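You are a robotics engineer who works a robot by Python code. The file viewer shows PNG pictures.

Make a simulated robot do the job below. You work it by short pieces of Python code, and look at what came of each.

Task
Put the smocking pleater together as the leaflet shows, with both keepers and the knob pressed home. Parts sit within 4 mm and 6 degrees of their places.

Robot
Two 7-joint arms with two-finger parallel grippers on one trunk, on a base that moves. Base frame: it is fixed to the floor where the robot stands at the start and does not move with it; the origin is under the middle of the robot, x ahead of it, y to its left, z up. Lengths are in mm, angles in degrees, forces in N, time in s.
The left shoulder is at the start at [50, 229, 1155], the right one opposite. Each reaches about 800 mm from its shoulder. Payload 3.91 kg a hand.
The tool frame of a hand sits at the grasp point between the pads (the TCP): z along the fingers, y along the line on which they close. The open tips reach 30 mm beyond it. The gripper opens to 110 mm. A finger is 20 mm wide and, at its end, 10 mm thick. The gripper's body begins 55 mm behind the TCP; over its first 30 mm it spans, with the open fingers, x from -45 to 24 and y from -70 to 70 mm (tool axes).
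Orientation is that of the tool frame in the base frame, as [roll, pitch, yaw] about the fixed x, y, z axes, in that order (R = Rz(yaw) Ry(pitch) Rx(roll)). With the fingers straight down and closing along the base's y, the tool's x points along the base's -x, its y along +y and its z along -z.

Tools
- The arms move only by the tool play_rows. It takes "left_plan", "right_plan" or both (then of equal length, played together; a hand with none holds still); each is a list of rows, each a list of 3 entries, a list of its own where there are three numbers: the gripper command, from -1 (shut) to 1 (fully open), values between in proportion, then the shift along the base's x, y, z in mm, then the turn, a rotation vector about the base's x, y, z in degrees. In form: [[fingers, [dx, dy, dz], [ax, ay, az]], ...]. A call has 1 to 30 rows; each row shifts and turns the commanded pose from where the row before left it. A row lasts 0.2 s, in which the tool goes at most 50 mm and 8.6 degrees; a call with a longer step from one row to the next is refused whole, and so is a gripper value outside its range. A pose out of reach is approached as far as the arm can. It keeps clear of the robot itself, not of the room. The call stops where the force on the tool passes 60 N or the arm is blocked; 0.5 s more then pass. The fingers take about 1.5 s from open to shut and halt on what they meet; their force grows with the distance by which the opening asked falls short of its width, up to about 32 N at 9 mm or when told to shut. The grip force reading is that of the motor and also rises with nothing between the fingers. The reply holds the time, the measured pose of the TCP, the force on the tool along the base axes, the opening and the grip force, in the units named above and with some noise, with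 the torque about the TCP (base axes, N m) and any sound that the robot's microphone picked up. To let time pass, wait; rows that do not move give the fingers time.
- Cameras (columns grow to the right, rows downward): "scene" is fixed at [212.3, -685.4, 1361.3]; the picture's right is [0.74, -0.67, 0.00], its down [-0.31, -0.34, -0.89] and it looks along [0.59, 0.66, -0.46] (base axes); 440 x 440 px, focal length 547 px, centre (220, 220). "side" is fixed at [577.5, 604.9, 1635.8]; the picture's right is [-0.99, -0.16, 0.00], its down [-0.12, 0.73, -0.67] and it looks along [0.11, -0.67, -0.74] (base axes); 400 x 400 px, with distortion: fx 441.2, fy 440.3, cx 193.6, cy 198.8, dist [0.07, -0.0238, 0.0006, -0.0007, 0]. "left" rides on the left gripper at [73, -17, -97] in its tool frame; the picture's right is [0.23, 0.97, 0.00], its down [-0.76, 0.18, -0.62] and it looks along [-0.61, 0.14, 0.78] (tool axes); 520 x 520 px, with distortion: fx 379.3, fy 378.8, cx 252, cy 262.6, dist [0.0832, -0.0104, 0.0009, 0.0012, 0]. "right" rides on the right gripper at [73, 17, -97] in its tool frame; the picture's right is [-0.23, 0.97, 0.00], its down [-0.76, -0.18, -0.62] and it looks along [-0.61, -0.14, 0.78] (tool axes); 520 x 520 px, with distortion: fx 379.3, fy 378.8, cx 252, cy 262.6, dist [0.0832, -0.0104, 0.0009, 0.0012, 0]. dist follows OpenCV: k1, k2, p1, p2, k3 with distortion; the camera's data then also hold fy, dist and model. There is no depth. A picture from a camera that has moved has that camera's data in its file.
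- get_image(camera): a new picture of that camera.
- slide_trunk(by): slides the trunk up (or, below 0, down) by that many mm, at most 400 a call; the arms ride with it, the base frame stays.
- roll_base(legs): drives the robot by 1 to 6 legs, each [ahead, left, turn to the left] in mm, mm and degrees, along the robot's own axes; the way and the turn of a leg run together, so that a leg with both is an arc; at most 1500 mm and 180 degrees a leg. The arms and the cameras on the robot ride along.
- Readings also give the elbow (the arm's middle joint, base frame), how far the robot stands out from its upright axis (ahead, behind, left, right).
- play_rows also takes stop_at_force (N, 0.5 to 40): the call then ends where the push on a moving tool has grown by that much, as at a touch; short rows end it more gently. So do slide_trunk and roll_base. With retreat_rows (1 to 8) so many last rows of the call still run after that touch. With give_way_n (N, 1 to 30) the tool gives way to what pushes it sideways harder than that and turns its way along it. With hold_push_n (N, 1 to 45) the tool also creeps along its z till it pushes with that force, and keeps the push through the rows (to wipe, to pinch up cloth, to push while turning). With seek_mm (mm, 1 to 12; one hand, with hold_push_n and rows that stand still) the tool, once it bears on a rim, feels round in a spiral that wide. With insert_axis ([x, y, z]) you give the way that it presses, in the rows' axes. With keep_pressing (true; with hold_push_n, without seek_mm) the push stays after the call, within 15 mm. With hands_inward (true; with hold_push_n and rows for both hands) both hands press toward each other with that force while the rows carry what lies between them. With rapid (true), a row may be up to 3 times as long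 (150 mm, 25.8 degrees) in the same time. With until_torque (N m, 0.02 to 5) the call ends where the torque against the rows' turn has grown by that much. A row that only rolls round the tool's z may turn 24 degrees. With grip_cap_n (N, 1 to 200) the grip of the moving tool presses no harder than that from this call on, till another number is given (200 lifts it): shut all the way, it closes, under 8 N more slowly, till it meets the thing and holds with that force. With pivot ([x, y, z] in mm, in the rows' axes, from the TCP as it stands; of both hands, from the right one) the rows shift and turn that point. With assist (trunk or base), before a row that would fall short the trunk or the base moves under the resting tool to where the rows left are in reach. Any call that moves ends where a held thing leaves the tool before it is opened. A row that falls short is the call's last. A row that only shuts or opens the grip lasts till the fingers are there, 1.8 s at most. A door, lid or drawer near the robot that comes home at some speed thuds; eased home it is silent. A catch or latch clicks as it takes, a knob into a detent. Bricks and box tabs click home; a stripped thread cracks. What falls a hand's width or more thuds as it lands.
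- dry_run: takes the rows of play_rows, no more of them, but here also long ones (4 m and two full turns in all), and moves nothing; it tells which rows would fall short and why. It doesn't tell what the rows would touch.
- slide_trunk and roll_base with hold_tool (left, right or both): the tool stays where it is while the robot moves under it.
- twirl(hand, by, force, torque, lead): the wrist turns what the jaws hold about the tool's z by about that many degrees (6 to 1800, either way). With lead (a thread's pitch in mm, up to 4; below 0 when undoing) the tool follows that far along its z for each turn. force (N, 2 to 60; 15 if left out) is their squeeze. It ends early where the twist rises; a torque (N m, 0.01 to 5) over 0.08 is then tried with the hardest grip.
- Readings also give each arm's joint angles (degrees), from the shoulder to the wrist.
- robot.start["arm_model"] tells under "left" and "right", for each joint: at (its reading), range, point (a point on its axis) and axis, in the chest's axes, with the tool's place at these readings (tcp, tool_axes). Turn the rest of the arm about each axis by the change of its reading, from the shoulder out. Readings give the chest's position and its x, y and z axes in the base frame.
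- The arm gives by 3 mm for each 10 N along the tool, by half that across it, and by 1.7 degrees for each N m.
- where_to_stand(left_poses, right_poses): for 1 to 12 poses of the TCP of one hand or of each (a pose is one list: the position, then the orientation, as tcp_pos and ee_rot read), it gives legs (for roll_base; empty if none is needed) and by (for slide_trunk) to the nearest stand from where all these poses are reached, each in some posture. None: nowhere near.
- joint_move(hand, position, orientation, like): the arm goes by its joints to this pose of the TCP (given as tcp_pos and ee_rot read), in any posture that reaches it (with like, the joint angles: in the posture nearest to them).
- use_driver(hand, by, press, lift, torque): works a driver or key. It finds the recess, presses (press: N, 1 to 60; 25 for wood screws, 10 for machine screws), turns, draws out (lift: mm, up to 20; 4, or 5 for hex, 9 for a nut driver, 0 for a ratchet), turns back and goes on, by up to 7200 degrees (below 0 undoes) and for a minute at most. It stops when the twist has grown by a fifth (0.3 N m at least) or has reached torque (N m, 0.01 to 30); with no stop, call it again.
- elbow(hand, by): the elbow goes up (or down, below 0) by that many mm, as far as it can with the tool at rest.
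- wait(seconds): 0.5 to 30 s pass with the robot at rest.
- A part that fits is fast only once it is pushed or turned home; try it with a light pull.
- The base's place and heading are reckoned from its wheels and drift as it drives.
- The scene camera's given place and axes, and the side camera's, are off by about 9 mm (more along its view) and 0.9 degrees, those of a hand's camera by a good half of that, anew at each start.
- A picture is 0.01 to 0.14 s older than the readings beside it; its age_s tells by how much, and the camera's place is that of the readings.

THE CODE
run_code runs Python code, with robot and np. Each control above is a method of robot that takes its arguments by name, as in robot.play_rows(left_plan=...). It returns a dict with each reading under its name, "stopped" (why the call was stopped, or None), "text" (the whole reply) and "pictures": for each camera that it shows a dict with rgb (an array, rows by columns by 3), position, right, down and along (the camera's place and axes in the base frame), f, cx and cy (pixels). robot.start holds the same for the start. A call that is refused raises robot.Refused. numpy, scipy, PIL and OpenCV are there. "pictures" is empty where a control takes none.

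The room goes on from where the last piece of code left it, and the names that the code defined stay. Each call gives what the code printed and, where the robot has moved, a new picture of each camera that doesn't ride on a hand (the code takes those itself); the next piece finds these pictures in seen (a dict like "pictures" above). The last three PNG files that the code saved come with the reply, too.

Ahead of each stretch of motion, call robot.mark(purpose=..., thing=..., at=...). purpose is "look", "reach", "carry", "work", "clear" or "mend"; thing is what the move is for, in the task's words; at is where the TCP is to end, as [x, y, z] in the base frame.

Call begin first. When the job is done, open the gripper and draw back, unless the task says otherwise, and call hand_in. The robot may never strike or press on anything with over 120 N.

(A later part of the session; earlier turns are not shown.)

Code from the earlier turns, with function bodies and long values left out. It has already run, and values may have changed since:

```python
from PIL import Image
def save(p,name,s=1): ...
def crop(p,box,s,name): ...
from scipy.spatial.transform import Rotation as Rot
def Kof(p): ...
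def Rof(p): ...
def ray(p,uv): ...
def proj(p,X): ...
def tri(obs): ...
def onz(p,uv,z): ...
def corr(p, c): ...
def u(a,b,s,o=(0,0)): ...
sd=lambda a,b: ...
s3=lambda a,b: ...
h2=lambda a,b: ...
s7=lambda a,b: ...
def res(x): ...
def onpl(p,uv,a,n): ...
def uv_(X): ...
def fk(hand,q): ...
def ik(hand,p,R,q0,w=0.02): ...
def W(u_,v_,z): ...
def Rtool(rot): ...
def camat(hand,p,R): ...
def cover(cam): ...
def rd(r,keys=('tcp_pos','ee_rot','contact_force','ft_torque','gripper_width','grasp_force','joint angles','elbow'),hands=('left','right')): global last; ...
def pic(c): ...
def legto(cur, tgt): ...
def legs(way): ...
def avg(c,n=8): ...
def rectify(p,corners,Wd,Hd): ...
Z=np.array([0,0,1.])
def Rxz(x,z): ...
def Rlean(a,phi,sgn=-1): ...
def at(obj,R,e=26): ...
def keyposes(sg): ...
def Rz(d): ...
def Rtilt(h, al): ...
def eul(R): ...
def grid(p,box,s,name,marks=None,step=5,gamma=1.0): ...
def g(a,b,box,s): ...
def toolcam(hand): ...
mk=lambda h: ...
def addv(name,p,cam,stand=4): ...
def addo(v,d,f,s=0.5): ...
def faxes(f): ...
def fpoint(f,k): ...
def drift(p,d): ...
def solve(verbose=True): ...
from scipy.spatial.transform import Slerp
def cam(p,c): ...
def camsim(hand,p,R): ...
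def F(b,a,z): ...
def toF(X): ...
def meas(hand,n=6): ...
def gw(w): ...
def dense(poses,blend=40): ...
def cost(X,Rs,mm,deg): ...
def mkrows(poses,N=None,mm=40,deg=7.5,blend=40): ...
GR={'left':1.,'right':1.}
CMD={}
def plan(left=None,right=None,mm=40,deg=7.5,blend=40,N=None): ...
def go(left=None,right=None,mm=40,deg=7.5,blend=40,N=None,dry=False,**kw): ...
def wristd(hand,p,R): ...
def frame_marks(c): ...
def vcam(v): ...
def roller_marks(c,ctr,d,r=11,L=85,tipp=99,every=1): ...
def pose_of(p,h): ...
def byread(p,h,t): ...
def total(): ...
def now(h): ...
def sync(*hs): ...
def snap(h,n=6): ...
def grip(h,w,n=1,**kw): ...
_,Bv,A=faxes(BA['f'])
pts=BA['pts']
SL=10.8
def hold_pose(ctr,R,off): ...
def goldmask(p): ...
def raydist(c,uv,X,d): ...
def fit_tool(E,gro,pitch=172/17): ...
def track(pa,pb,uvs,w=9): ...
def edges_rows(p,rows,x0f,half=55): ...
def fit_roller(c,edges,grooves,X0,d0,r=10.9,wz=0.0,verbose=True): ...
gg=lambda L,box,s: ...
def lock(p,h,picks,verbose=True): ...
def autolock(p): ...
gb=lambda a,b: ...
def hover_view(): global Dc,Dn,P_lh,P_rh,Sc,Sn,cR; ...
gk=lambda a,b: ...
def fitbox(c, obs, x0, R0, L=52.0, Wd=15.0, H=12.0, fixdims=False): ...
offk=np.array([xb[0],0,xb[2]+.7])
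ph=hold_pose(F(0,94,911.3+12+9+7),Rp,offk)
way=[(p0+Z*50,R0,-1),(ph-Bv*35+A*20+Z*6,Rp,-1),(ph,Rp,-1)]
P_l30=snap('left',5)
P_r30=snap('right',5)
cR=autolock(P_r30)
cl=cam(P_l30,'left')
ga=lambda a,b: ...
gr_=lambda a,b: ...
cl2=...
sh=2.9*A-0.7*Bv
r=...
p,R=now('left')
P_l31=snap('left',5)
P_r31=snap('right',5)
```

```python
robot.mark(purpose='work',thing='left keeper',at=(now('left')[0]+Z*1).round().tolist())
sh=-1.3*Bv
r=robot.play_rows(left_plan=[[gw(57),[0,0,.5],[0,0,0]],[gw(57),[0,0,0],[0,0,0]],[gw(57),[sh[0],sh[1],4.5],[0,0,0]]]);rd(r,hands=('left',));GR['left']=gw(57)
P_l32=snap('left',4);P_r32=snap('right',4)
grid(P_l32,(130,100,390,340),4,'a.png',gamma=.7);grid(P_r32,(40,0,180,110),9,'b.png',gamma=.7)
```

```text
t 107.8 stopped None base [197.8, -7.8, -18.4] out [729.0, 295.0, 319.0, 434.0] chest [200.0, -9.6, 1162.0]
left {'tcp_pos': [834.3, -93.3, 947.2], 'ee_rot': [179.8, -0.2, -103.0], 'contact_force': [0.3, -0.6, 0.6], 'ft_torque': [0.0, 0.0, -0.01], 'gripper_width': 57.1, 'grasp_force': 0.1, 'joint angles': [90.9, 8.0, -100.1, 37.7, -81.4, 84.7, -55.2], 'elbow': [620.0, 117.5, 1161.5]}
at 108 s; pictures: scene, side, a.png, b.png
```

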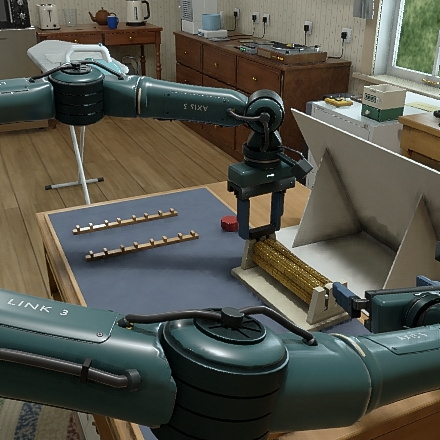

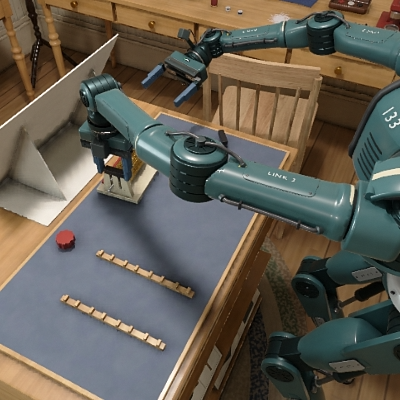

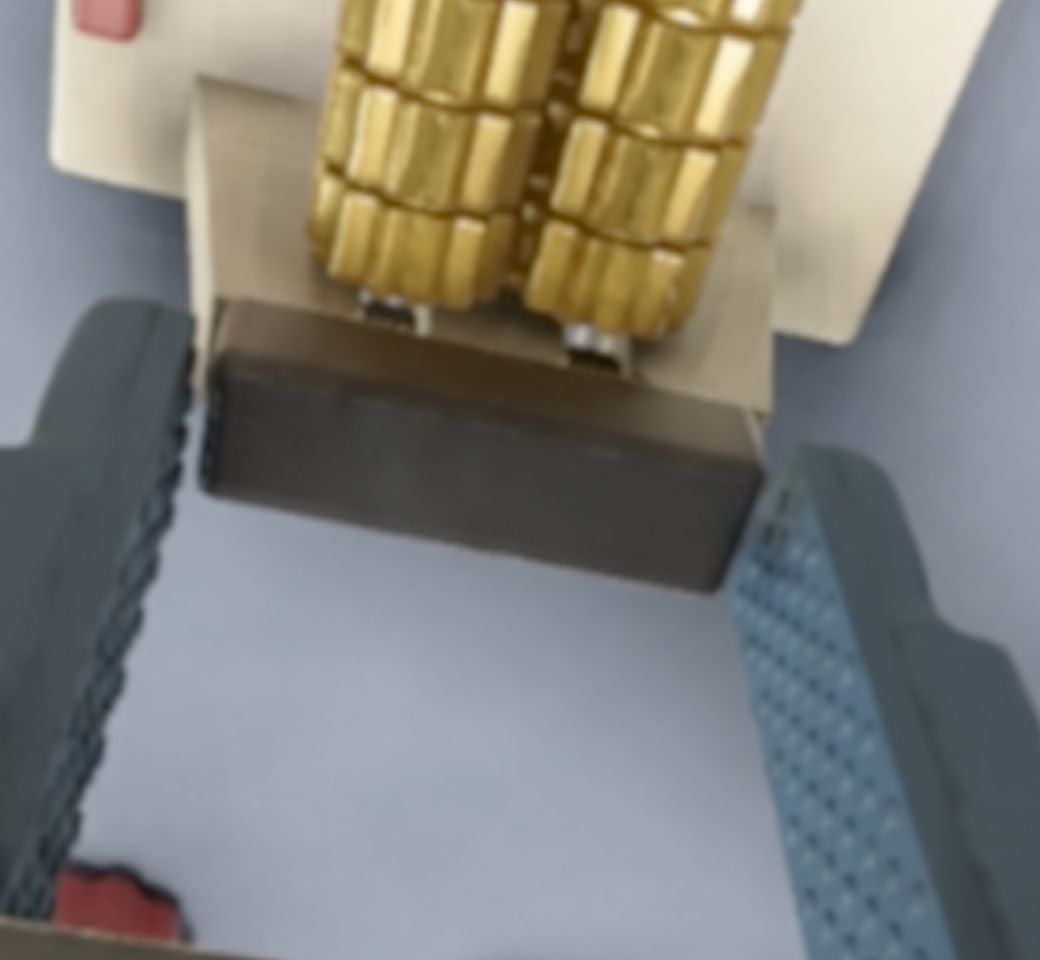

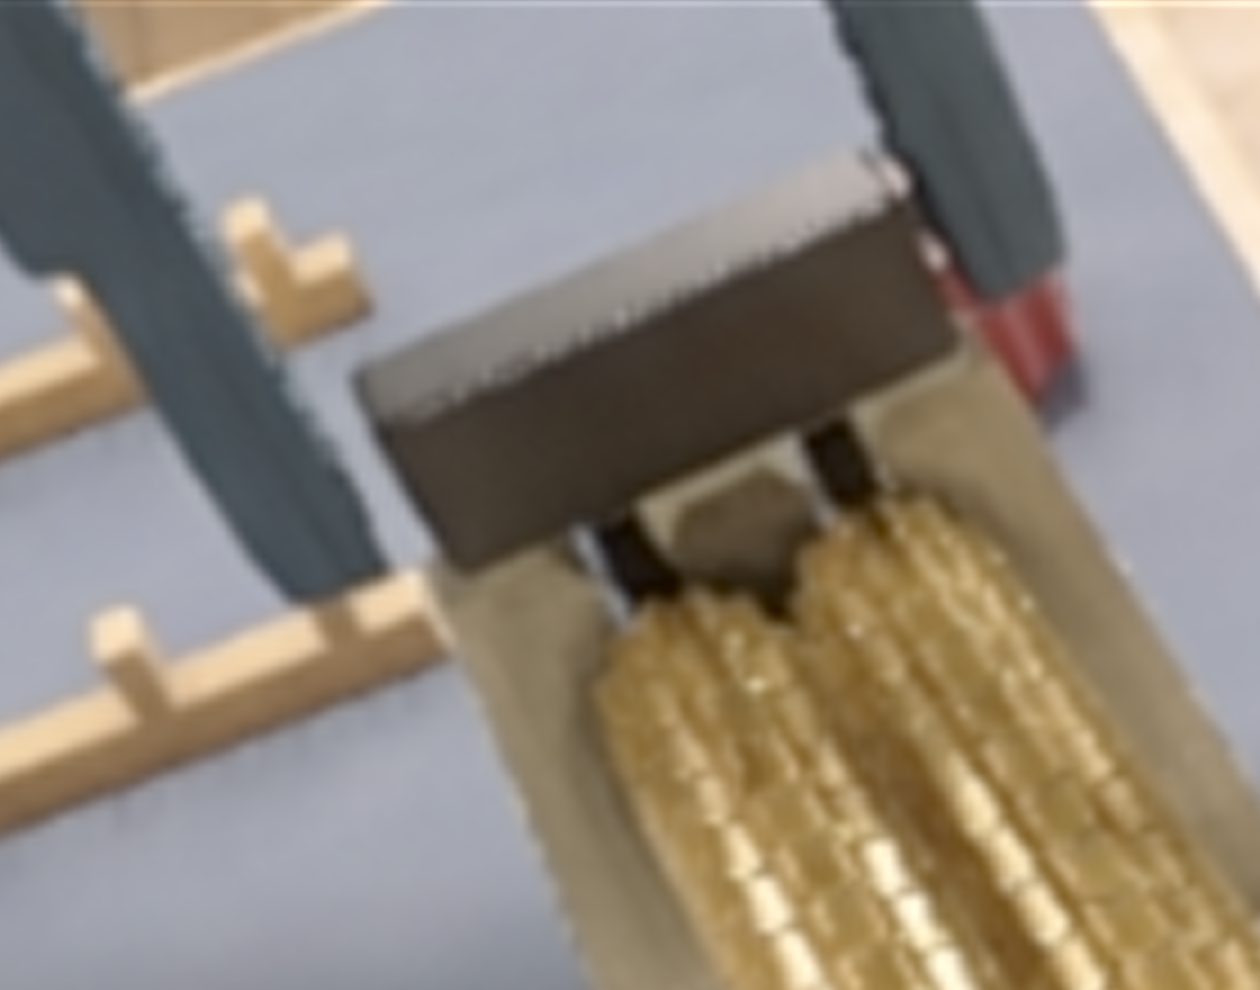

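```python
r=grip('left',None)
r=robot.play_rows(left_plan=[[-1,[0,0,0],[0,0,0]]]*4,hold_push_n=25);rd(r,hands=('left',));print(r['text'])
P_l33=snap('left',4);P_r33=snap('right',4)
grid(P_l33,(130,100,390,340),4,'a.png',gamma=.7);grid(P_r33,(40,0,180,110),9,'b.png',gamma=.7)
```

```text
t 108.8 stopped None base [197.8, -7.8, -18.4] out [729.0, 295.0, 319.0, 435.0] chest [200.1, -9.7, 1162.0]
left {'tcp_pos': [835.6, -92.5, 947.9], 'ee_rot': [179.8, -0.2, -103.0], 'contact_force': [-0.4, 0.8, 0.2], 'ft_torque': [0.0, 0.04, 0.03], 'gripper_width': 51.1, 'grasp_force': 31.7, 'joint angles': [90.9, 8.1, -100.0, 37.7, -81.4, 84.7, -55.2], 'elbow': [617.2, 115.4, 1162.2]}
t 109.8 stopped None base [197.7, -7.7, -18.4] out [727.0, 295.0, 316.0, 434.0] chest [196.8, -8.3, 1161.8]
left {'tcp_pos': [834.2, -93.0, 947.2], 'ee_rot': [180.0, -0.2, -102.9], 'contact_force': [0.6, 3.2, 22.5], 'ft_torque': [0.16, 0.24, -0.02], 'gripper_width': 51.1, 'grasp_force': 32.3, 'joint angles': [90.4, 7.5, -99.9, 36.3, -81.5, 84.5, -56.0], 'elbow': [616.8, 114.2, 1158.4]}
>> heard: snap
t: 109.8
left_tcp_pos: [834.2, -93.0, 947.2]
left_ee_rot: [180.0, -0.2, -102.9]
left_contact_force: [0.6, 3.2, 22.5]
left_mean force: [0.94, 0.75, 13.3]
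left_ft_torque: [0.16, 0.24, -0.02]
left_gripper_width: 51.1
left_grasp_force: 32.3
left_joint angles: [90.4, 7.5, -99.9, 36.3, -81.5, 84.5, -56.0]
left_elbow: [616.8, 114.2, 1158.4]
right_tcp_pos: [763.9, -385.7, 965.0]
right_ee_rot: [179.9, -74.0, 54.7]
right_contact_force: [0.5, -0.9, -0.1]
right_mean force: [0.05, -0.02, 0.24]
right_ft_torque: [-0.03, -0.02, 0.03]
right_gripper_width: 110.0
right_grasp_force: 0.1
right_joint angles: [77.8, 31.6, -97.3, 40.2, -5.9, 61.8, -100.6]
right_elbow: [378.8, -464.7, 1100.7]
left joints allow a turn about the tool's z of: [110.0, -230.0]
trunk travel left (down, up): [-381.0, 122.0]
robot x, y, heading: [197.7, -7.7, -18.4]
stands out: [727.0, 295.0, 316.0, 434.0]
chest position: [196.8, -8.3, 1161.8]
chest axes: [[0.948, -0.3183, 0.0024], [0.3183, 0.948, 0.0002], [-0.0024, 0.0006, 1.0]]
heard: snap
stops so far: 1
at 110 s; pictures: scene, side, a.png, b.png
```

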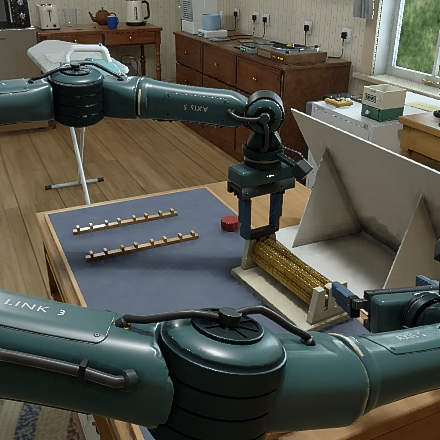

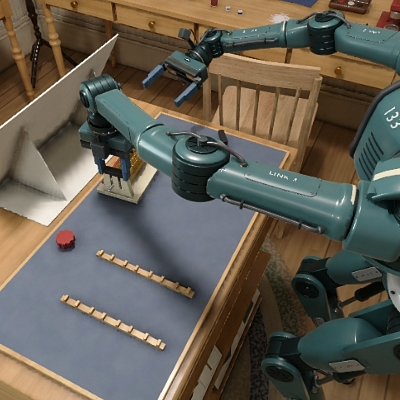

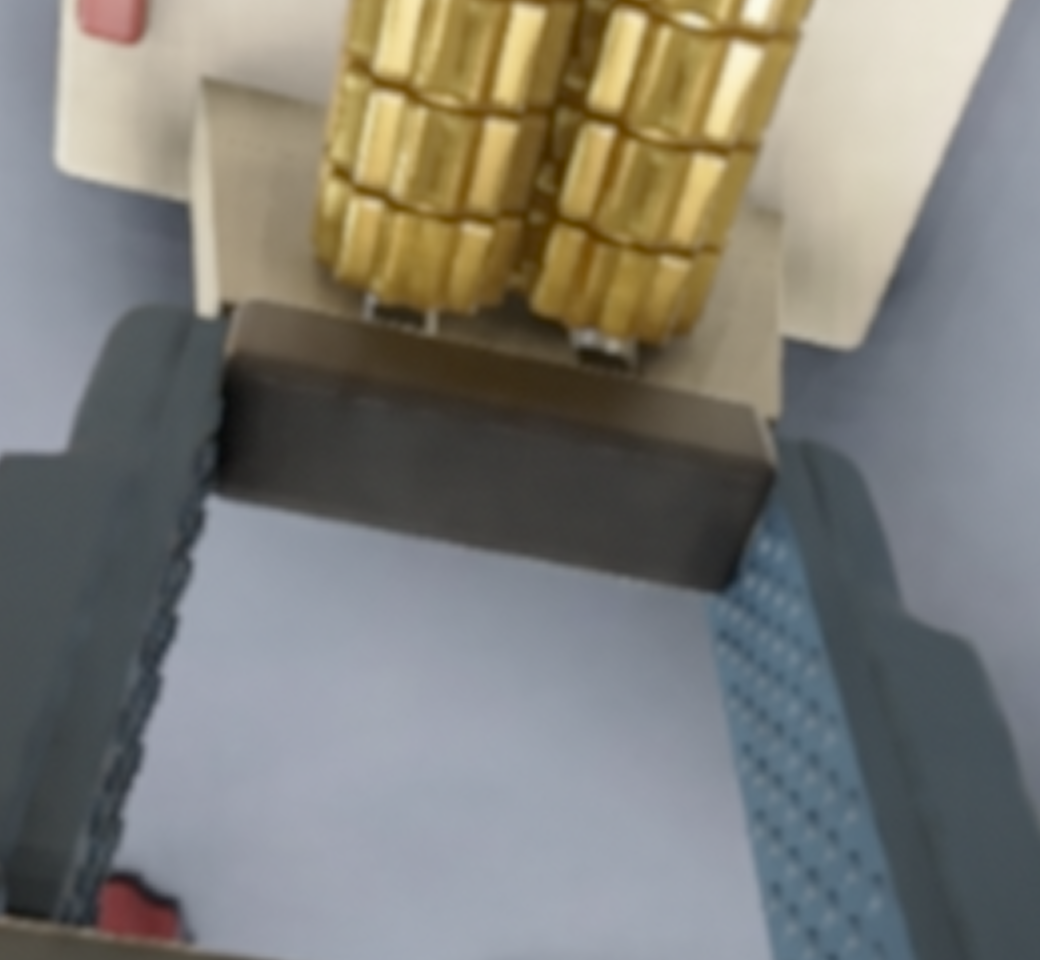

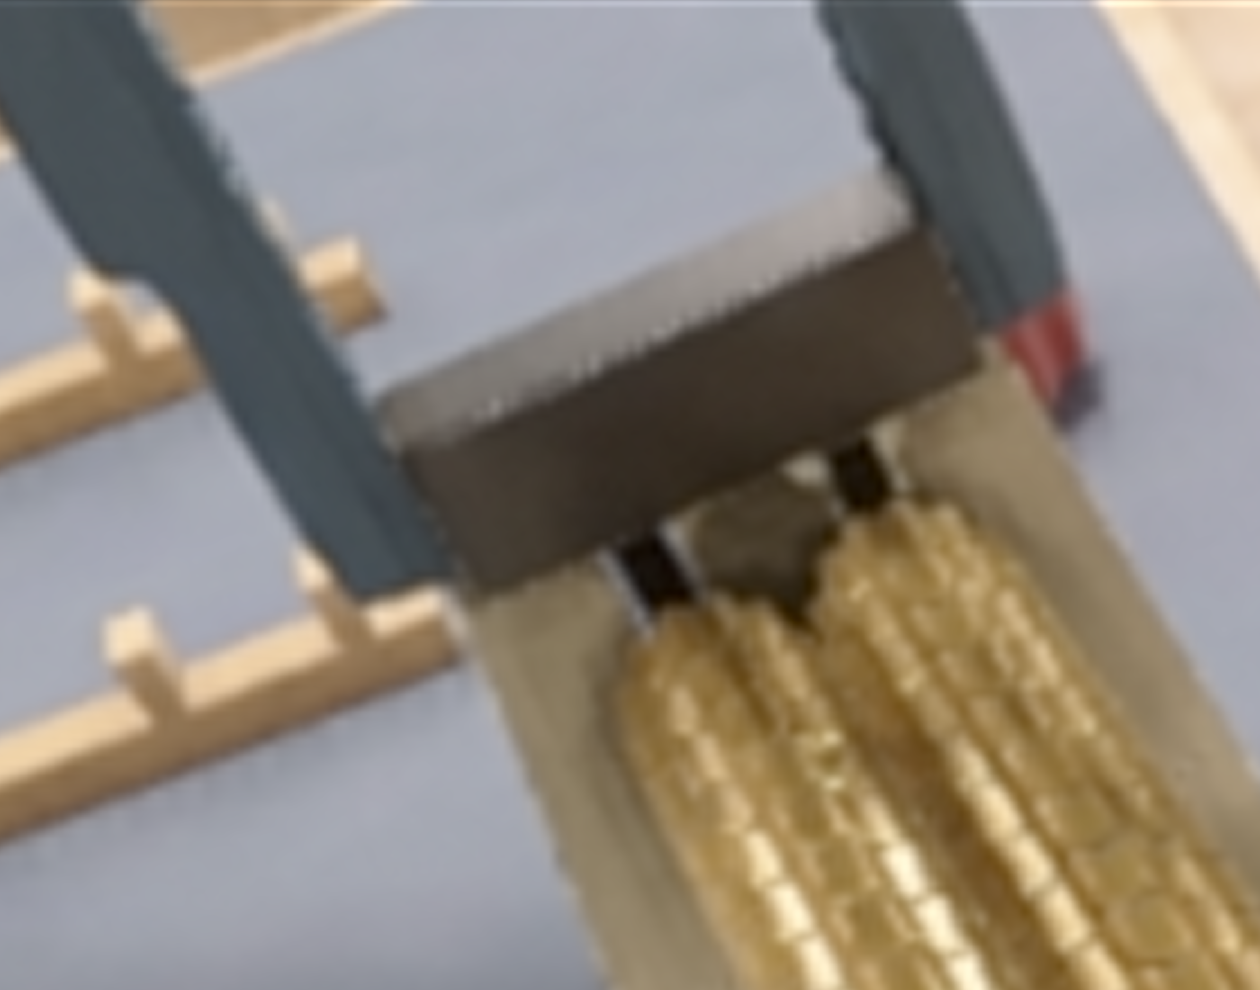

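```python
r=robot.play_rows(left_plan=[[-1,[0,0,.8],[0,0,0]]]*5,stop_at_force=4);rd(r,hands=('left',))
P_r34=snap('right',4);grid(P_r34,(40,0,180,110),7,'b.png',gamma=.7)
```

```text
t 110.6 stopped stopped in row 2 (left hand): the force on the tool changed by as much as was asked; the commanded pose now lies on the row's line, as far along as the tool got base [197.8, -7.8, -18.4] out [729.0, 295.0, 318.0, 434.0] chest [197.8, -8.5, 1160.4]
left {'tcp_pos': [834.3, -93.0, 947.2], 'ee_rot': [179.8, -0.3, -102.9], 'contact_force': [0.3, 0.8, 1.9], 'ft_torque': [-0.02, 0.03, -0.01], 'gripper_width': 50.8, 'grasp_force': 31.9, 'joint angles': [90.7, 7.9, -99.9, 37.2, -81.5, 84.7, -55.5], 'elbow': [619.8, 113.9, 1158.2]}
at 111 s; pictures: scene, side, b.png
```

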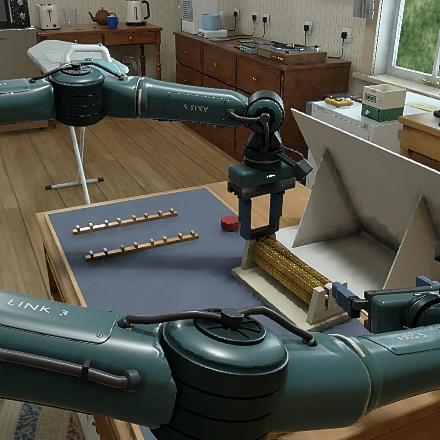

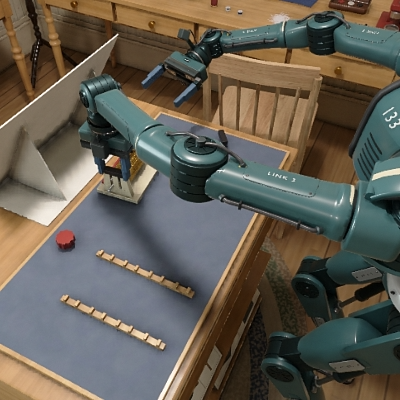

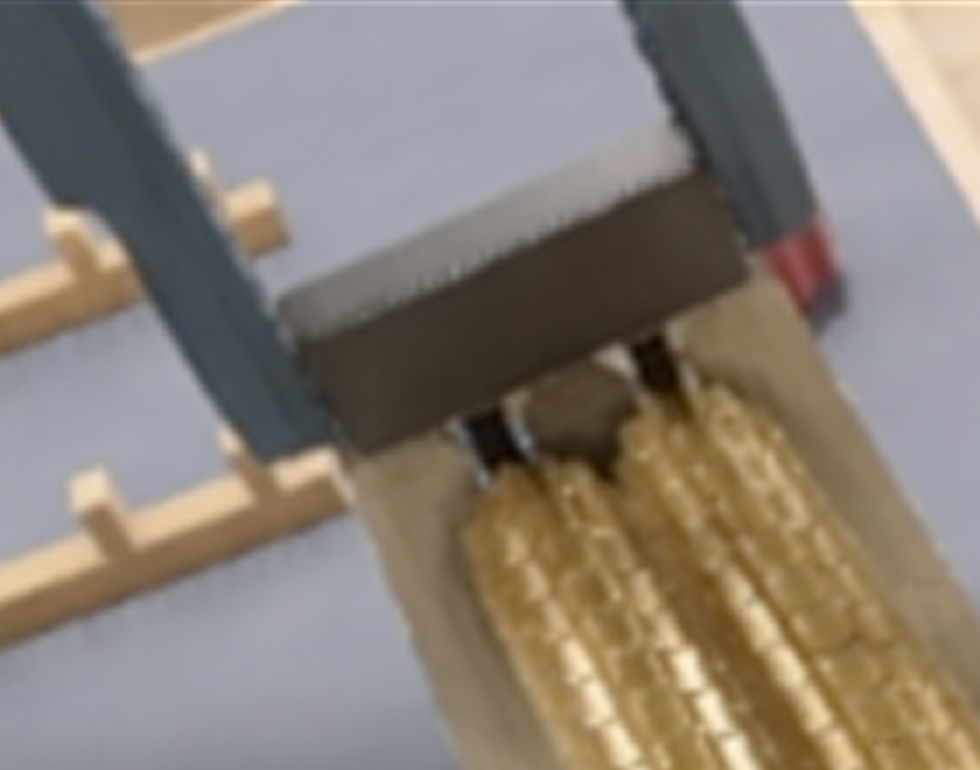

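```python
r=robot.play_rows(left_plan=[[-1,[0,0,1.2],[0,0,0]]]*2+[[-1,[0,0,0],[0,0,0]]]*2);rd(r,hands=('left',));print(r.get('left_mean force'))
P_r35=snap('right',4);grid(P_r35,(40,0,180,110),7,'b.png',gamma=.7)
```

```text
t 112.0 stopped None base [197.7, -7.8, -18.4] out [729.0, 295.0, 319.0, 434.0] chest [198.1, -9.7, 1161.6]
left {'tcp_pos': [834.3, -93.1, 947.2], 'ee_rot': [179.8, -0.3, -103.0], 'contact_force': [-0.7, 0.6, -0.1], 'ft_torque': [-0.01, -0.02, 0.0], 'gripper_width': 50.8, 'grasp_force': 31.4, 'joint angles': [90.7, 8.0, -99.9, 37.4, -81.5, 84.7, -55.4], 'elbow': [622.2, 116.8, 1163.3]}
[-0.21, -0.04, -0.02]
at 112 s; pictures: scene, side, b.png
```

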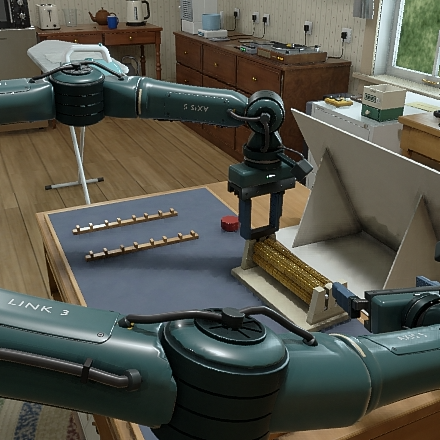

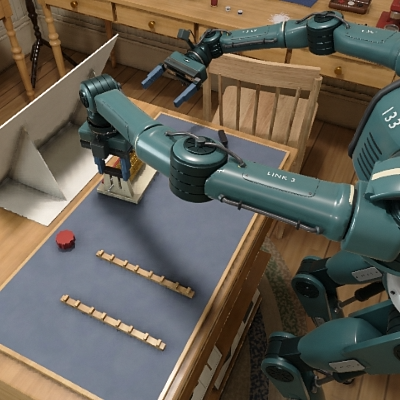

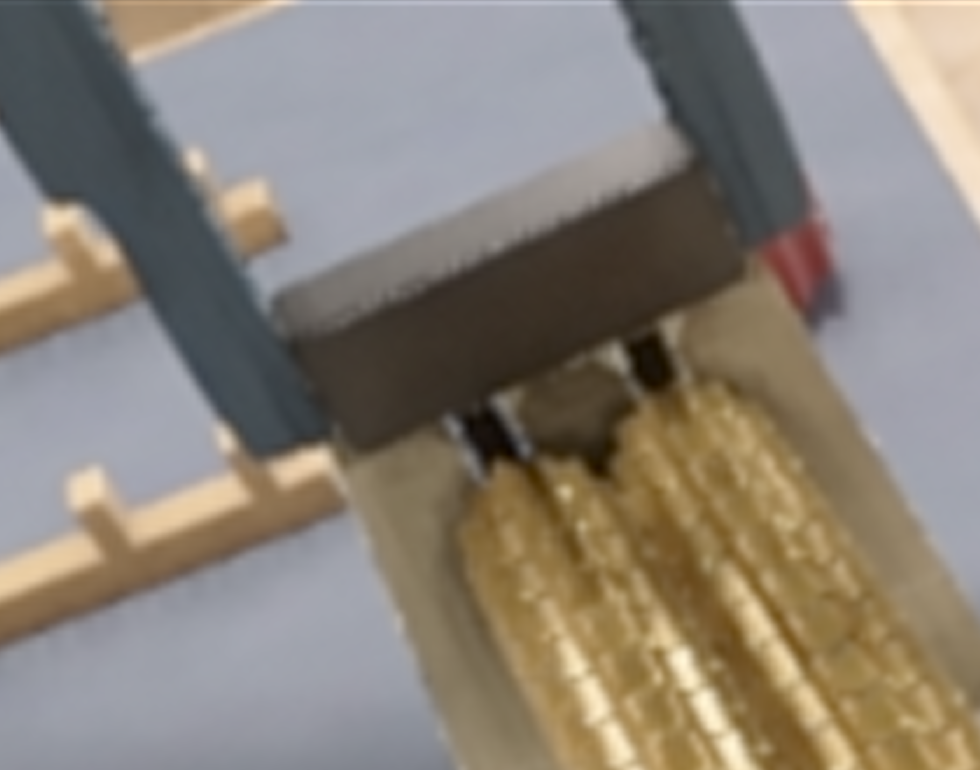

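```python
r=robot.play_rows(left_plan=[[-1,[0,0,1.0],[0,0,0]]]*6,stop_at_force=5);rd(r,hands=('left',))
P_r35=snap('right',4);grid(P_r35,(40,0,180,110),7,'b.png',gamma=.7)
```

```text
t 114.2 stopped None base [197.7, -7.8, -18.4] out [729.0, 295.0, 320.0, 434.0] chest [197.8, -9.7, 1161.7]
left {'tcp_pos': [834.0, -92.1, 952.2], 'ee_rot': [179.8, -0.2, -103.0], 'contact_force': [-0.3, 0.1, -1.0], 'ft_torque': [0.0, 0.0, -0.03], 'gripper_width': 50.8, 'grasp_force': 32.2, 'joint angles': [91.4, 8.2, -99.7, 38.1, -81.4, 85.2, -55.0], 'elbow': [617.2, 118.3, 1163.8]}
>> heard: pop
at 114 s; pictures: scene, side, b.png
```

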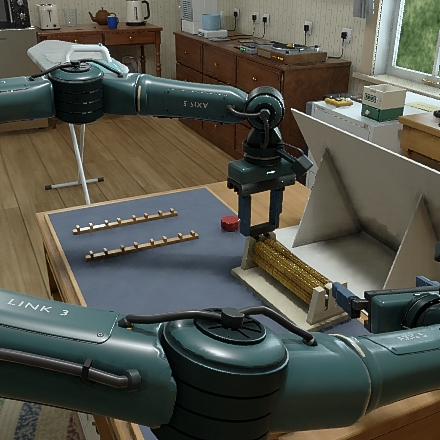

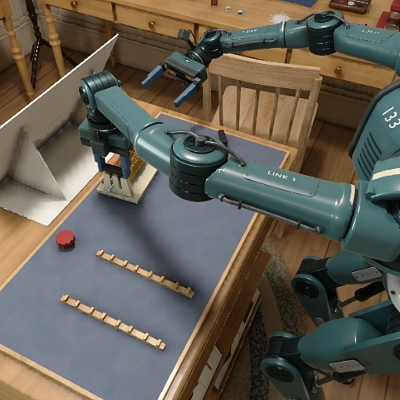

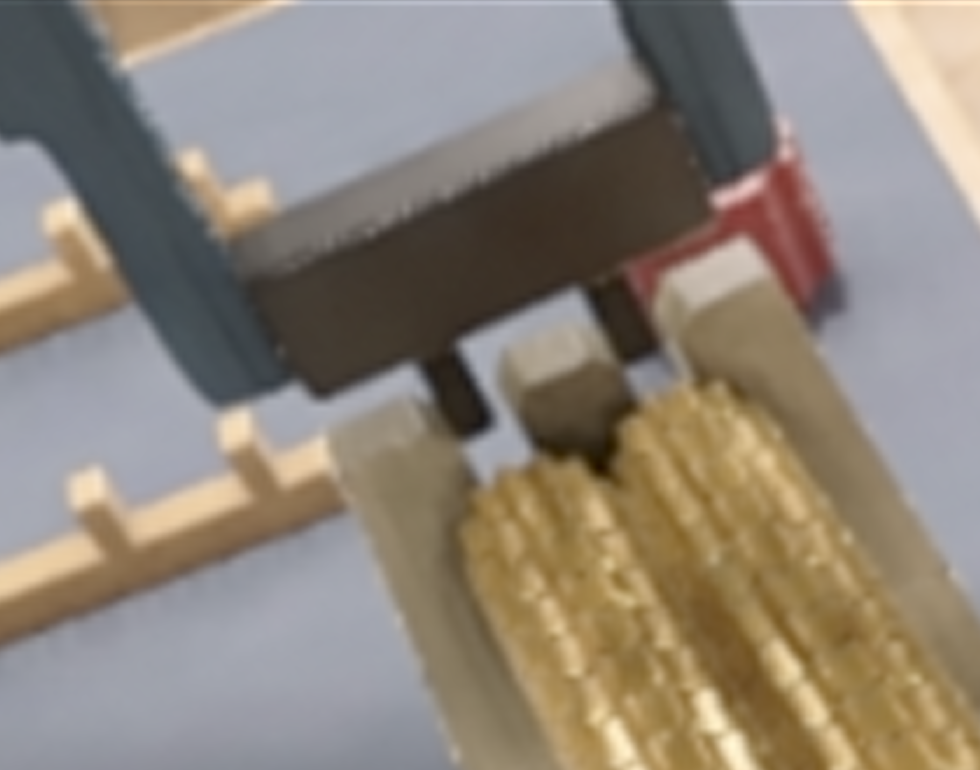

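```python
robot.mark(purpose='mend',thing='left keeper',at=[834,-93,946])
sh=-0.8*A
r=robot.play_rows(left_plan=[[-1,[sh[0],sh[1],-2],[0,0,0]],[-1,[0,0,-2],[0,0,0]]]+[[-1,[0,0,0],[0,0,0]]]*6,hold_push_n=25);rd(r,hands=('left',));print(r.get('left_mean force'))
P_r36=snap('right',4);grid(P_r36,(40,0,180,110),7,'b.png',gamma=.7)
```

```text
t 116.0 stopped None base [197.8, -7.8, -18.4] out [727.0, 295.0, 316.0, 434.0] chest [194.3, -8.7, 1161.5]
left {'tcp_pos': [834.4, -92.8, 946.8], 'ee_rot': [-179.9, -0.1, -102.8], 'contact_force': [1.2, 4.6, 24.9], 'ft_torque': [0.11, 0.25, -0.05], 'gripper_width': 50.8, 'grasp_force': 31.8, 'joint angles': [90.4, 7.6, -99.8, 36.6, -81.8, 84.5, -55.7], 'elbow': [617.7, 110.2, 1163.3]}
>> heard: snap
[1.71, 3.78, 22.48]
at 116 s; pictures: scene, side, b.png
```

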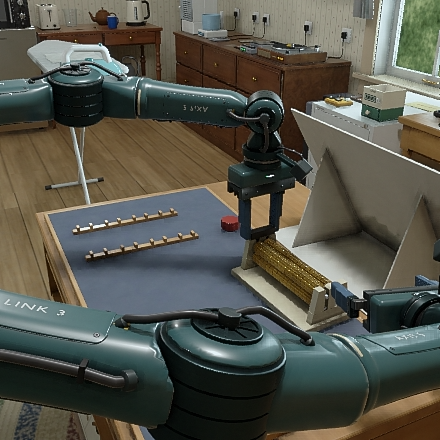

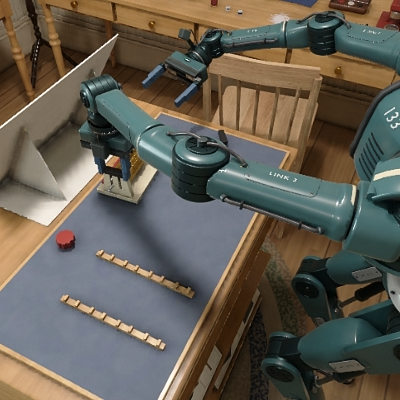

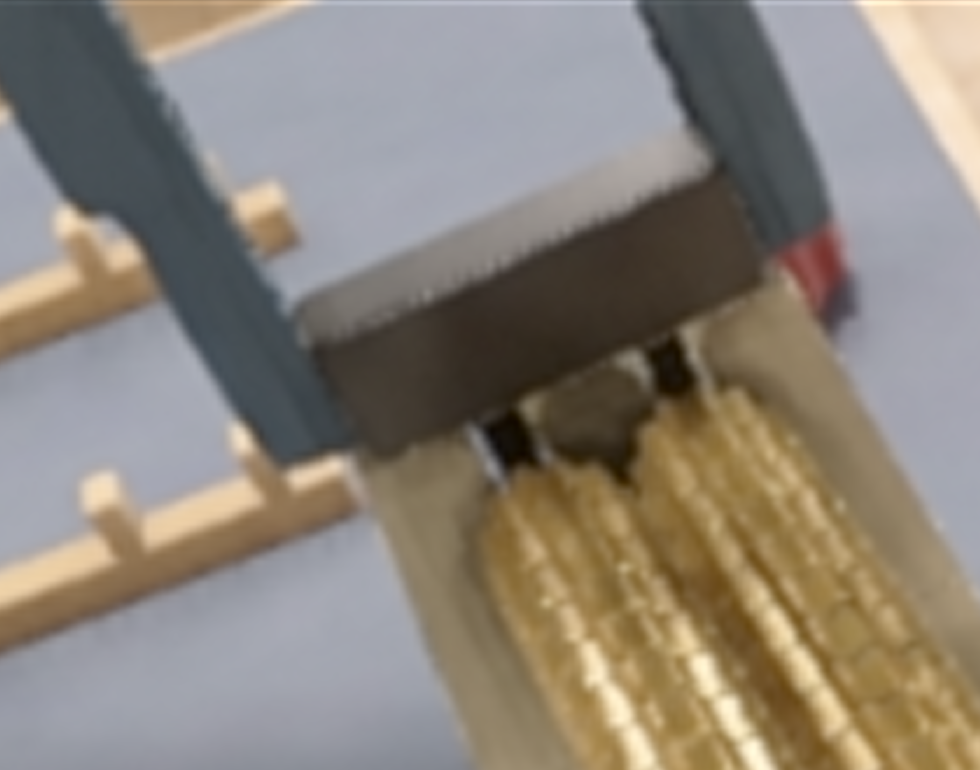

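```python
robot.mark(purpose='clear',thing='left keeper',at=[834,-93,990])
r=grip('left',62)
sync()
def hd(a): return np.array([np.cos(np.radians(a)),np.sin(np.radians(a)),0])
kR=pts['kR'].copy();kR[2]=862
RgR=Rtilt(hd(108.4-180),75);pR=kR-Z*5-RgR[:,2]*24
RpR=Rtilt(Bv,75);ppR=F(0,-94,919)-RpR[:,2]*24
kn=pts['knob'].copy()
def Rpick(h,al):
    a=np.radians(al);return Rxz(-h*np.cos(a)-Z*np.sin(a),h*np.sin(a)-Z*np.cos(a))
def Rins(al,rho):
    a,r_=np.radians(al),np.radians(rho);up=Z*np.cos(r_)-Bv*np.sin(r_);return Rxz(up*np.cos(a)-A*np.sin(a),-A*np.cos(a)-up*np.sin(a))
Rk1=Rpick(hd(42),14);pk1=kn-hd(42)*48+Z*95
print('knob px',proj(camsim('left',pk1,Rk1),kn),wristd('left',pk1,Rk1))
st=np.array(last['chest position']);Rb=Rz(-18.4)
for nm,h,p,R in [('pickR','right',pR,RgR),('placeR','right',ppR,RpR),('back','right',F(10,-112,880)-RpR[:,2]*25,RpR),('knob pick','left',kn-Z*9-Rpick(hd(22),40)[:,2]*24,Rpick(hd(22),40)),('knob in','left',F(SL,117,875)-Rins(40,15)[:,2]*24,Rins(40,15))]:
    q,e,er=ik(h,Rb.T@(p-st),Rb.T@R,np.array(last[h+'_joint angles']));print(nm,q.round(),round(e,1),round(er,1),round(wristd(h,p,R)))
p0,R0=CMD['right'];pl0,Rl0=CMD['left']
Rm=Slerp([0,1],Rot.from_matrix([R0,RgR]))(.45).as_matrix();print(np.degrees(Rot.from_matrix(RgR@R0.T).magnitude()),Rm[:,2],Rm[:,0])
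args=dict(left=[(pl0+Z*32,Rl0,gw(62)),(pk1,Rk1,gw(62))],right=[(np.array([680,-370,968.]),Rm,gw(75)),(pR-RgR[:,2]*55,RgR,gw(44))])
r=go(**args,dry=True)
```

```text
t 117.5 stopped None base [197.8, -7.8, -18.4] out [729.0, 295.0, 319.0, 434.0] chest [198.0, -8.5, 1160.8]
left {'tcp_pos': [834.6, -92.8, 946.5], 'ee_rot': [-180.0, -0.2, -102.9], 'contact_force': [-0.1, -0.1, 0.2], 'ft_torque': [0.04, -0.02, 0.03], 'gripper_width': 61.8, 'grasp_force': 0.0, 'joint angles': [90.6, 8.1, -99.8, 37.7, -81.8, 84.5, -55.2], 'elbow': [619.7, 114.6, 1162.1]}
knob px [[242.14 183.81]] 560.3782423081134
pickR [ 100.   29. -122.   98.   82.  -70.  -56.] 0.0 0.0 429
placeR [ 107.   -2. -144.   51.  -46.   52.   30.] 0.0 0.0 567
back [ 101.   -1. -144.   46.  -47.   51.   27.] 0.0 0.0 578
knob pick [  93.   26. -124.   70. -121.   61.  -77.] 0.0 0.0 522
knob in [ 66.  32. -71.  52. -61.  57. -92.] 0.0 0.0 565
133.67449607548897 [ 0.75  0.19 -0.63] [ 0.66 -0.25  0.71]
19 rows: every row is in reach
at 118 s; pictures: scene, side
```

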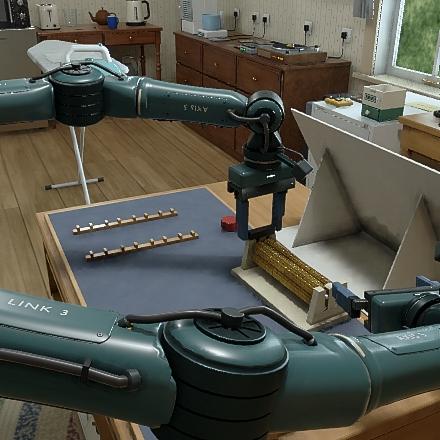

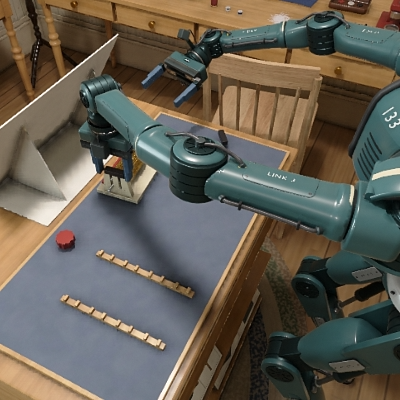

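```python
def longrows(start,poses):
    rows=[];p,R=start
    for q,Q in poses:
        rows.append([0,(q-p).tolist(),np.degrees(Rot.from_matrix(Q@R.T).as_rotvec()).tolist()]);p,R=q,Q
    return rows
seq=[(np.array([680,-370,968.]),Rm),(pR-RgR[:,2]*55,RgR),(pR,RgR),(pR+Z*50,RgR),(ppR+Z*22,RpR),(ppR-Z*8,RpR),(ppR-A*30,RpR),(F(10,-112,880)-RpR[:,2]*25,RpR)]
print(robot.dry_run(right_plan=longrows(CMD['right'],seq))['text'])
Rkp=Rpick(hd(22),40);pkp=kn-Z*9-Rkp[:,2]*24;Ri=Rins(40,15)
seq=[(pl0+Z*32,Rl0),(pk1,Rk1),(pkp-Rkp[:,2]*30,Rkp),(pkp,Rkp),(pkp+Z*50,Rkp),(F(SL,160,880)-Ri[:,2]*24,Ri),(F(SL,108,875)-Ri[:,2]*24,Ri)]
print(robot.dry_run(left_plan=longrows(CMD['left'],seq))['text'])
```

```text
every row is in reach
every row is in reach
at 118 s; pictures: scene, side
```

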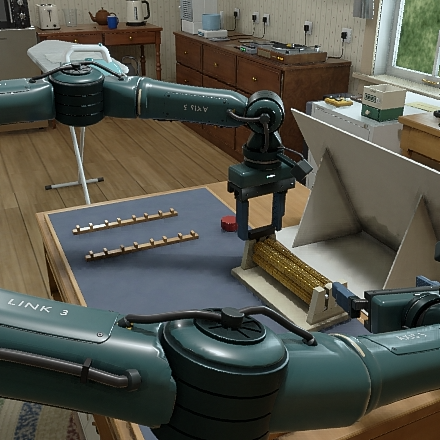

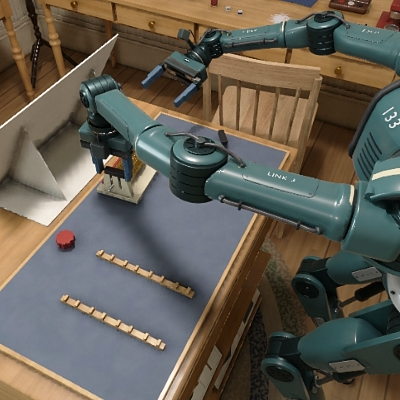

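```python
robot.mark(purpose='reach',thing='right keeper',at=pR.round().tolist())
r=go(**args)
P_l37=snap('left',5);P_r37=snap('right',5)
grid(P_r37,(130,60,380,310),5,'a.png',[proj(cam(P_r37,'right'),kR)],gamma=.7);grid(P_l37,(140,80,340,280),5,'b.png',[proj(cam(P_l37,'left'),kn)])
```

```text
t 122.1 stopped None base [197.8, -7.8, -18.4] out [685.0, 295.0, 407.0, 427.0] chest [197.8, -9.3, 1160.8]
left {'tcp_pos': [876.2, 28.3, 943.4], 'ee_rot': [179.9, 14.1, -137.7], 'contact_force': [0.0, 1.2, 0.1], 'ft_torque': [0.01, 0.02, 0.0], 'gripper_width': 61.8, 'grasp_force': 0.1, 'joint angles': [94.0, 24.0, -106.4, 54.8, -92.6, 80.7, -87.5], 'elbow': [630.0, 202.7, 1170.7]}
right {'tcp_pos': [599.8, -310.0, 933.1], 'ee_rot': [180.0, -15.2, -71.8], 'contact_force': [-0.5, -0.7, -0.2], 'ft_torque': [0.01, 0.03, 0.0], 'gripper_width': 44.0, 'grasp_force': 0.0, 'joint angles': [109.2, 27.6, -122.7, 101.8, 89.4, -72.4, -55.4], 'elbow': [388.1, -452.3, 1240.9]}
left off target [ -0.7  -0.3 -14.5] [ 0.14 -0.01  0.32]
right off target [-0.9  0.3 -0.2] [-0.19 -0.06 -0.2 ]
at 122 s; pictures: scene, side, a.png, b.png
```

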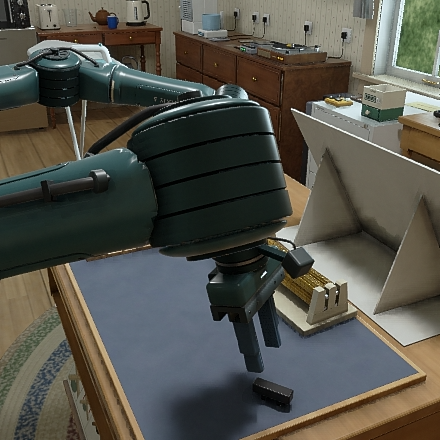

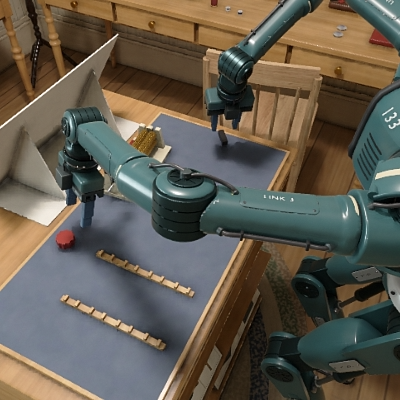

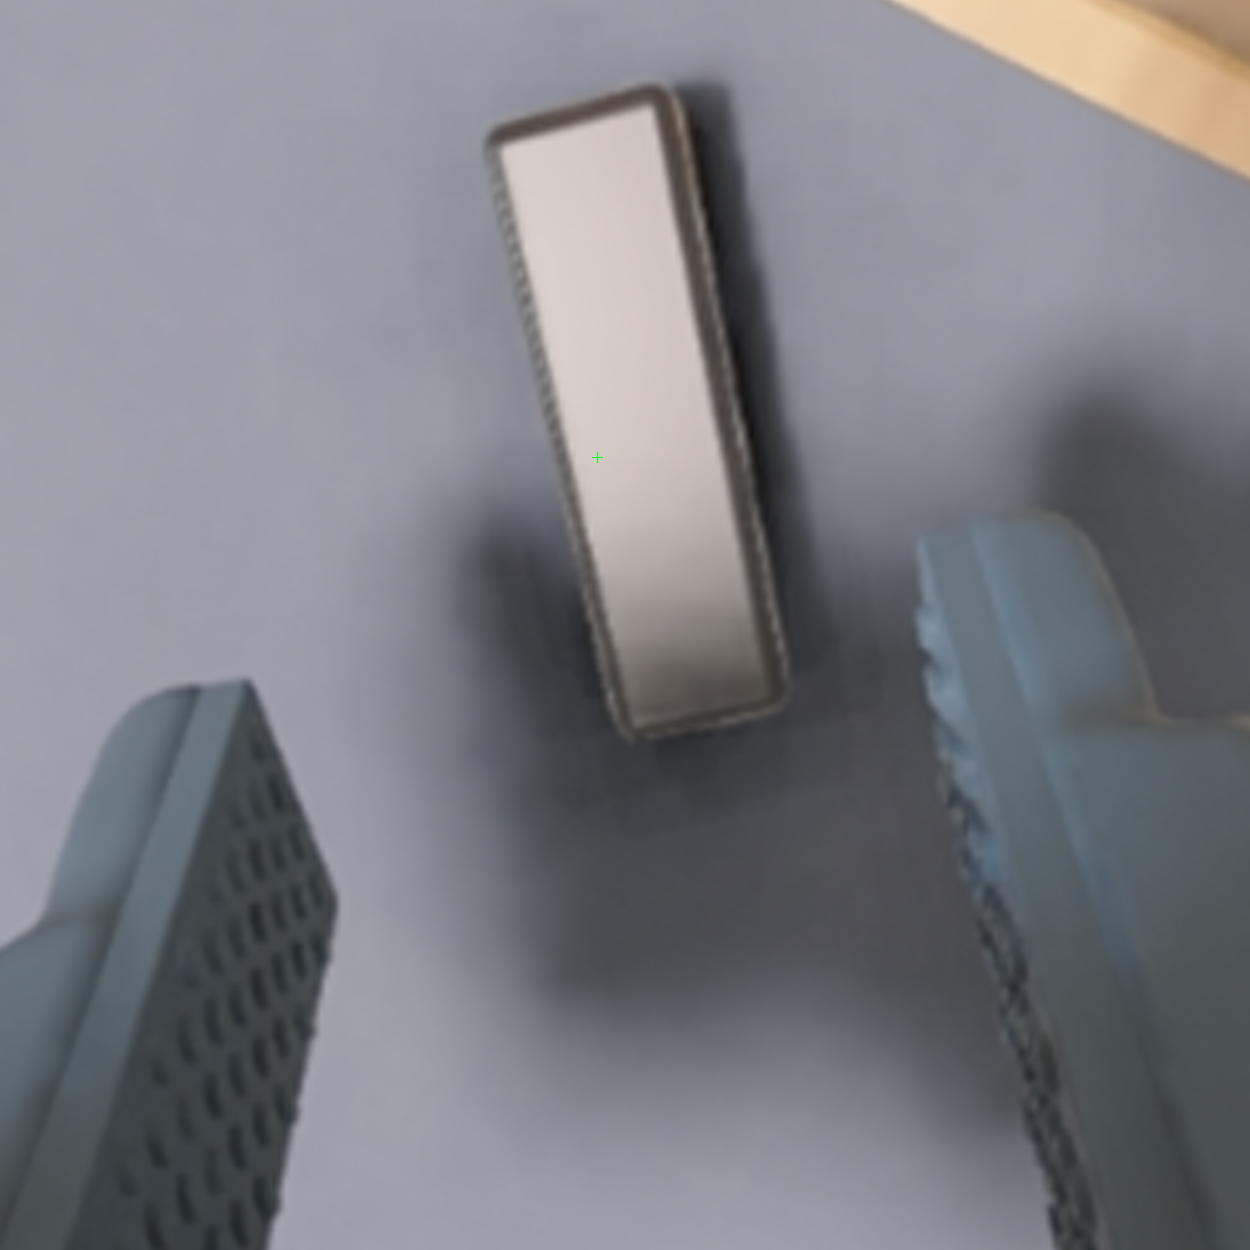

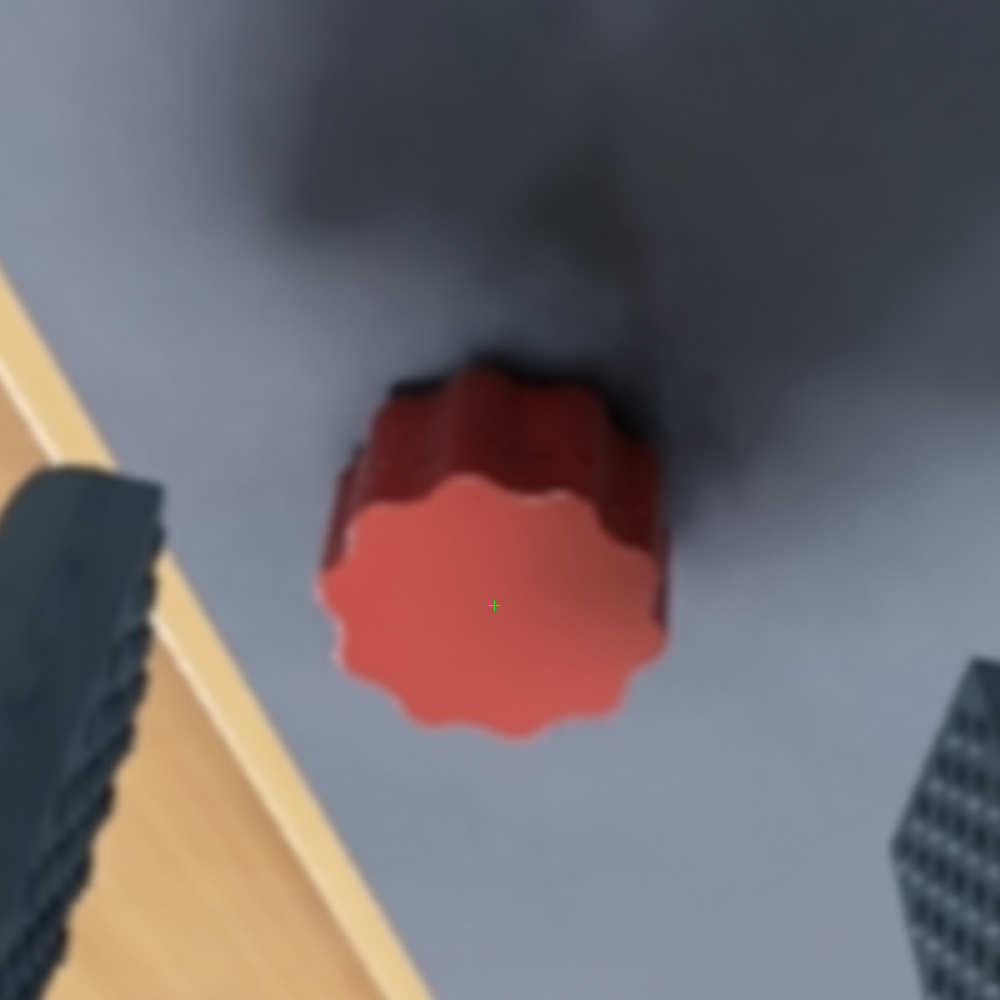

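```python
c=cam(P_r37,'right');gk=lambda a,b:g(a,b,(130,60),5)
for zt in (860,862,864):
    T=np.array([onz(c,gk(*px),zt) for px in [(500,148),(653,102),(768,698),(633,727)]])
    dd=(T[2]+T[3]-T[0]-T[1])/2;ww=(T[1]+T[2]-T[0]-T[3])/2
    print(zt,T.mean(0),np.linalg.norm(dd),np.linalg.norm(ww),np.degrees(np.arctan2(dd[1],dd[0])))
Sn=avg('scene',4);Dn=avg('side',4)
X,e=tri([(c,gk(640,438)),(vcam('S'),s3(820,1160)),(vcam('D'),sd(914,128))]);print(X,e)
c=cam(P_l37,'left');gn=lambda a,b:g(a,b,(140,80),5)
lob=[(468,474),(578,494),(656,560),(668,645),(611,713),(517,741),(418,724),(340,670),(317,585),(362,508)]
for zt in (861,863,865):
    T=np.array([onz(c,gn(*px),zt) for px in lob]);m=T.mean(0);print(zt,m,np.linalg.norm(T-m,axis=1).round(1),np.degrees(np.arctan2(*(T-m)[:,1::-1].T)).round())
```

```text
860 [ 603.53 -331.37  860.  ] 49.32289304606061 12.758467377792579 108.51015543041662
862 [ 603.45 -331.63  862.  ] 48.74626154478877 12.609308767183268 108.51015543041666
864 [ 603.38 -331.88  864.  ] 48.16963004351698 12.460150156573961 108.51015543041655
[ 605.13 -331.52  864.05] [1.6, 0.6, 1.3]
861 [914.78  63.42 861.  ] [20.4 20.5 20.5 20.4 20.4 20.7 20.7 20.8 20.2 20.5] [-119. -153.  172.  135.   98.   61.   27.   -8.  -46.  -83.]
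863 [913.53  62.   863.  ] [20.1 20.2 20.2 20.1 20.1 20.4 20.4 20.5 19.9 20.2] [-119. -153.  172.  135.   98.   61.   27.   -8.  -46.  -83.]
865 [912.28  60.57 865.  ] [19.9 20.  19.9 19.9 19.8 20.2 20.2 20.3 19.7 20. ] [-119. -153.  172.  135.   98.   61.   27.   -8.  -46.  -83.]
at 122 s; pictures: none, as the robot has not moved
```

```python
kR=np.array([603.8,-331.7,864]);RgR=Rtilt(hd(108.5-180),75);pR=kR-Z*5-RgR[:,2]*26;sync('right')
r=go(right=[(pR-RgR[:,2]*20,RgR,gw(36)),(pR,RgR,gw(32))],mm=18,blend=10)
P_r38=snap('right',4)
r=grip('right',None)
P_r39=snap('right',5);Sn=avg('scene',4)
Image.fromarray(np.hstack([grid(p,(170,90,340,360),4,None,gamma=.7) for p in (P_r38,P_r39)])).save('a.png');grid(Sn,(235,345,310,420),12,'b.png',gamma=.6)
```

```text
t 123.2 stopped None base [197.8, -7.8, -18.4] out [685.0, 295.0, 407.0, 431.0] chest [197.7, -9.3, 1160.8]
right {'tcp_pos': [602.6, -326.1, 882.9], 'ee_rot': [-180.0, -15.3, -71.4], 'contact_force': [-0.6, -0.7, -0.5], 'ft_torque': [0.0, 0.01, 0.01], 'gripper_width': 32.8, 'grasp_force': 0.1, 'joint angles': [103.4, 28.0, -125.0, 98.9, 84.0, -68.2, -55.7], 'elbow': [390.4, -453.1, 1218.0]}
right off target [ 0.9 -0.8 -1.2] [-0.28 -0.1   0.1 ]
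t 124.0 stopped None base [197.8, -7.8, -18.4] out [685.0, 295.0, 407.0, 431.0] chest [197.8, -9.3, 1160.8]
right {'tcp_pos': [602.5, -326.1, 882.7], 'ee_rot': [180.0, -15.2, -71.6], 'contact_force': [-0.5, 0.0, -0.2], 'ft_torque': [-0.03, 0.02, 0.02], 'gripper_width': 14.9, 'grasp_force': 32.1, 'joint angles': [103.4, 28.0, -125.0, 98.9, 84.0, -68.2, -55.7], 'elbow': [390.4, -453.1, 1218.0]}
at 124 s; pictures: scene, side, a.png, b.png
```

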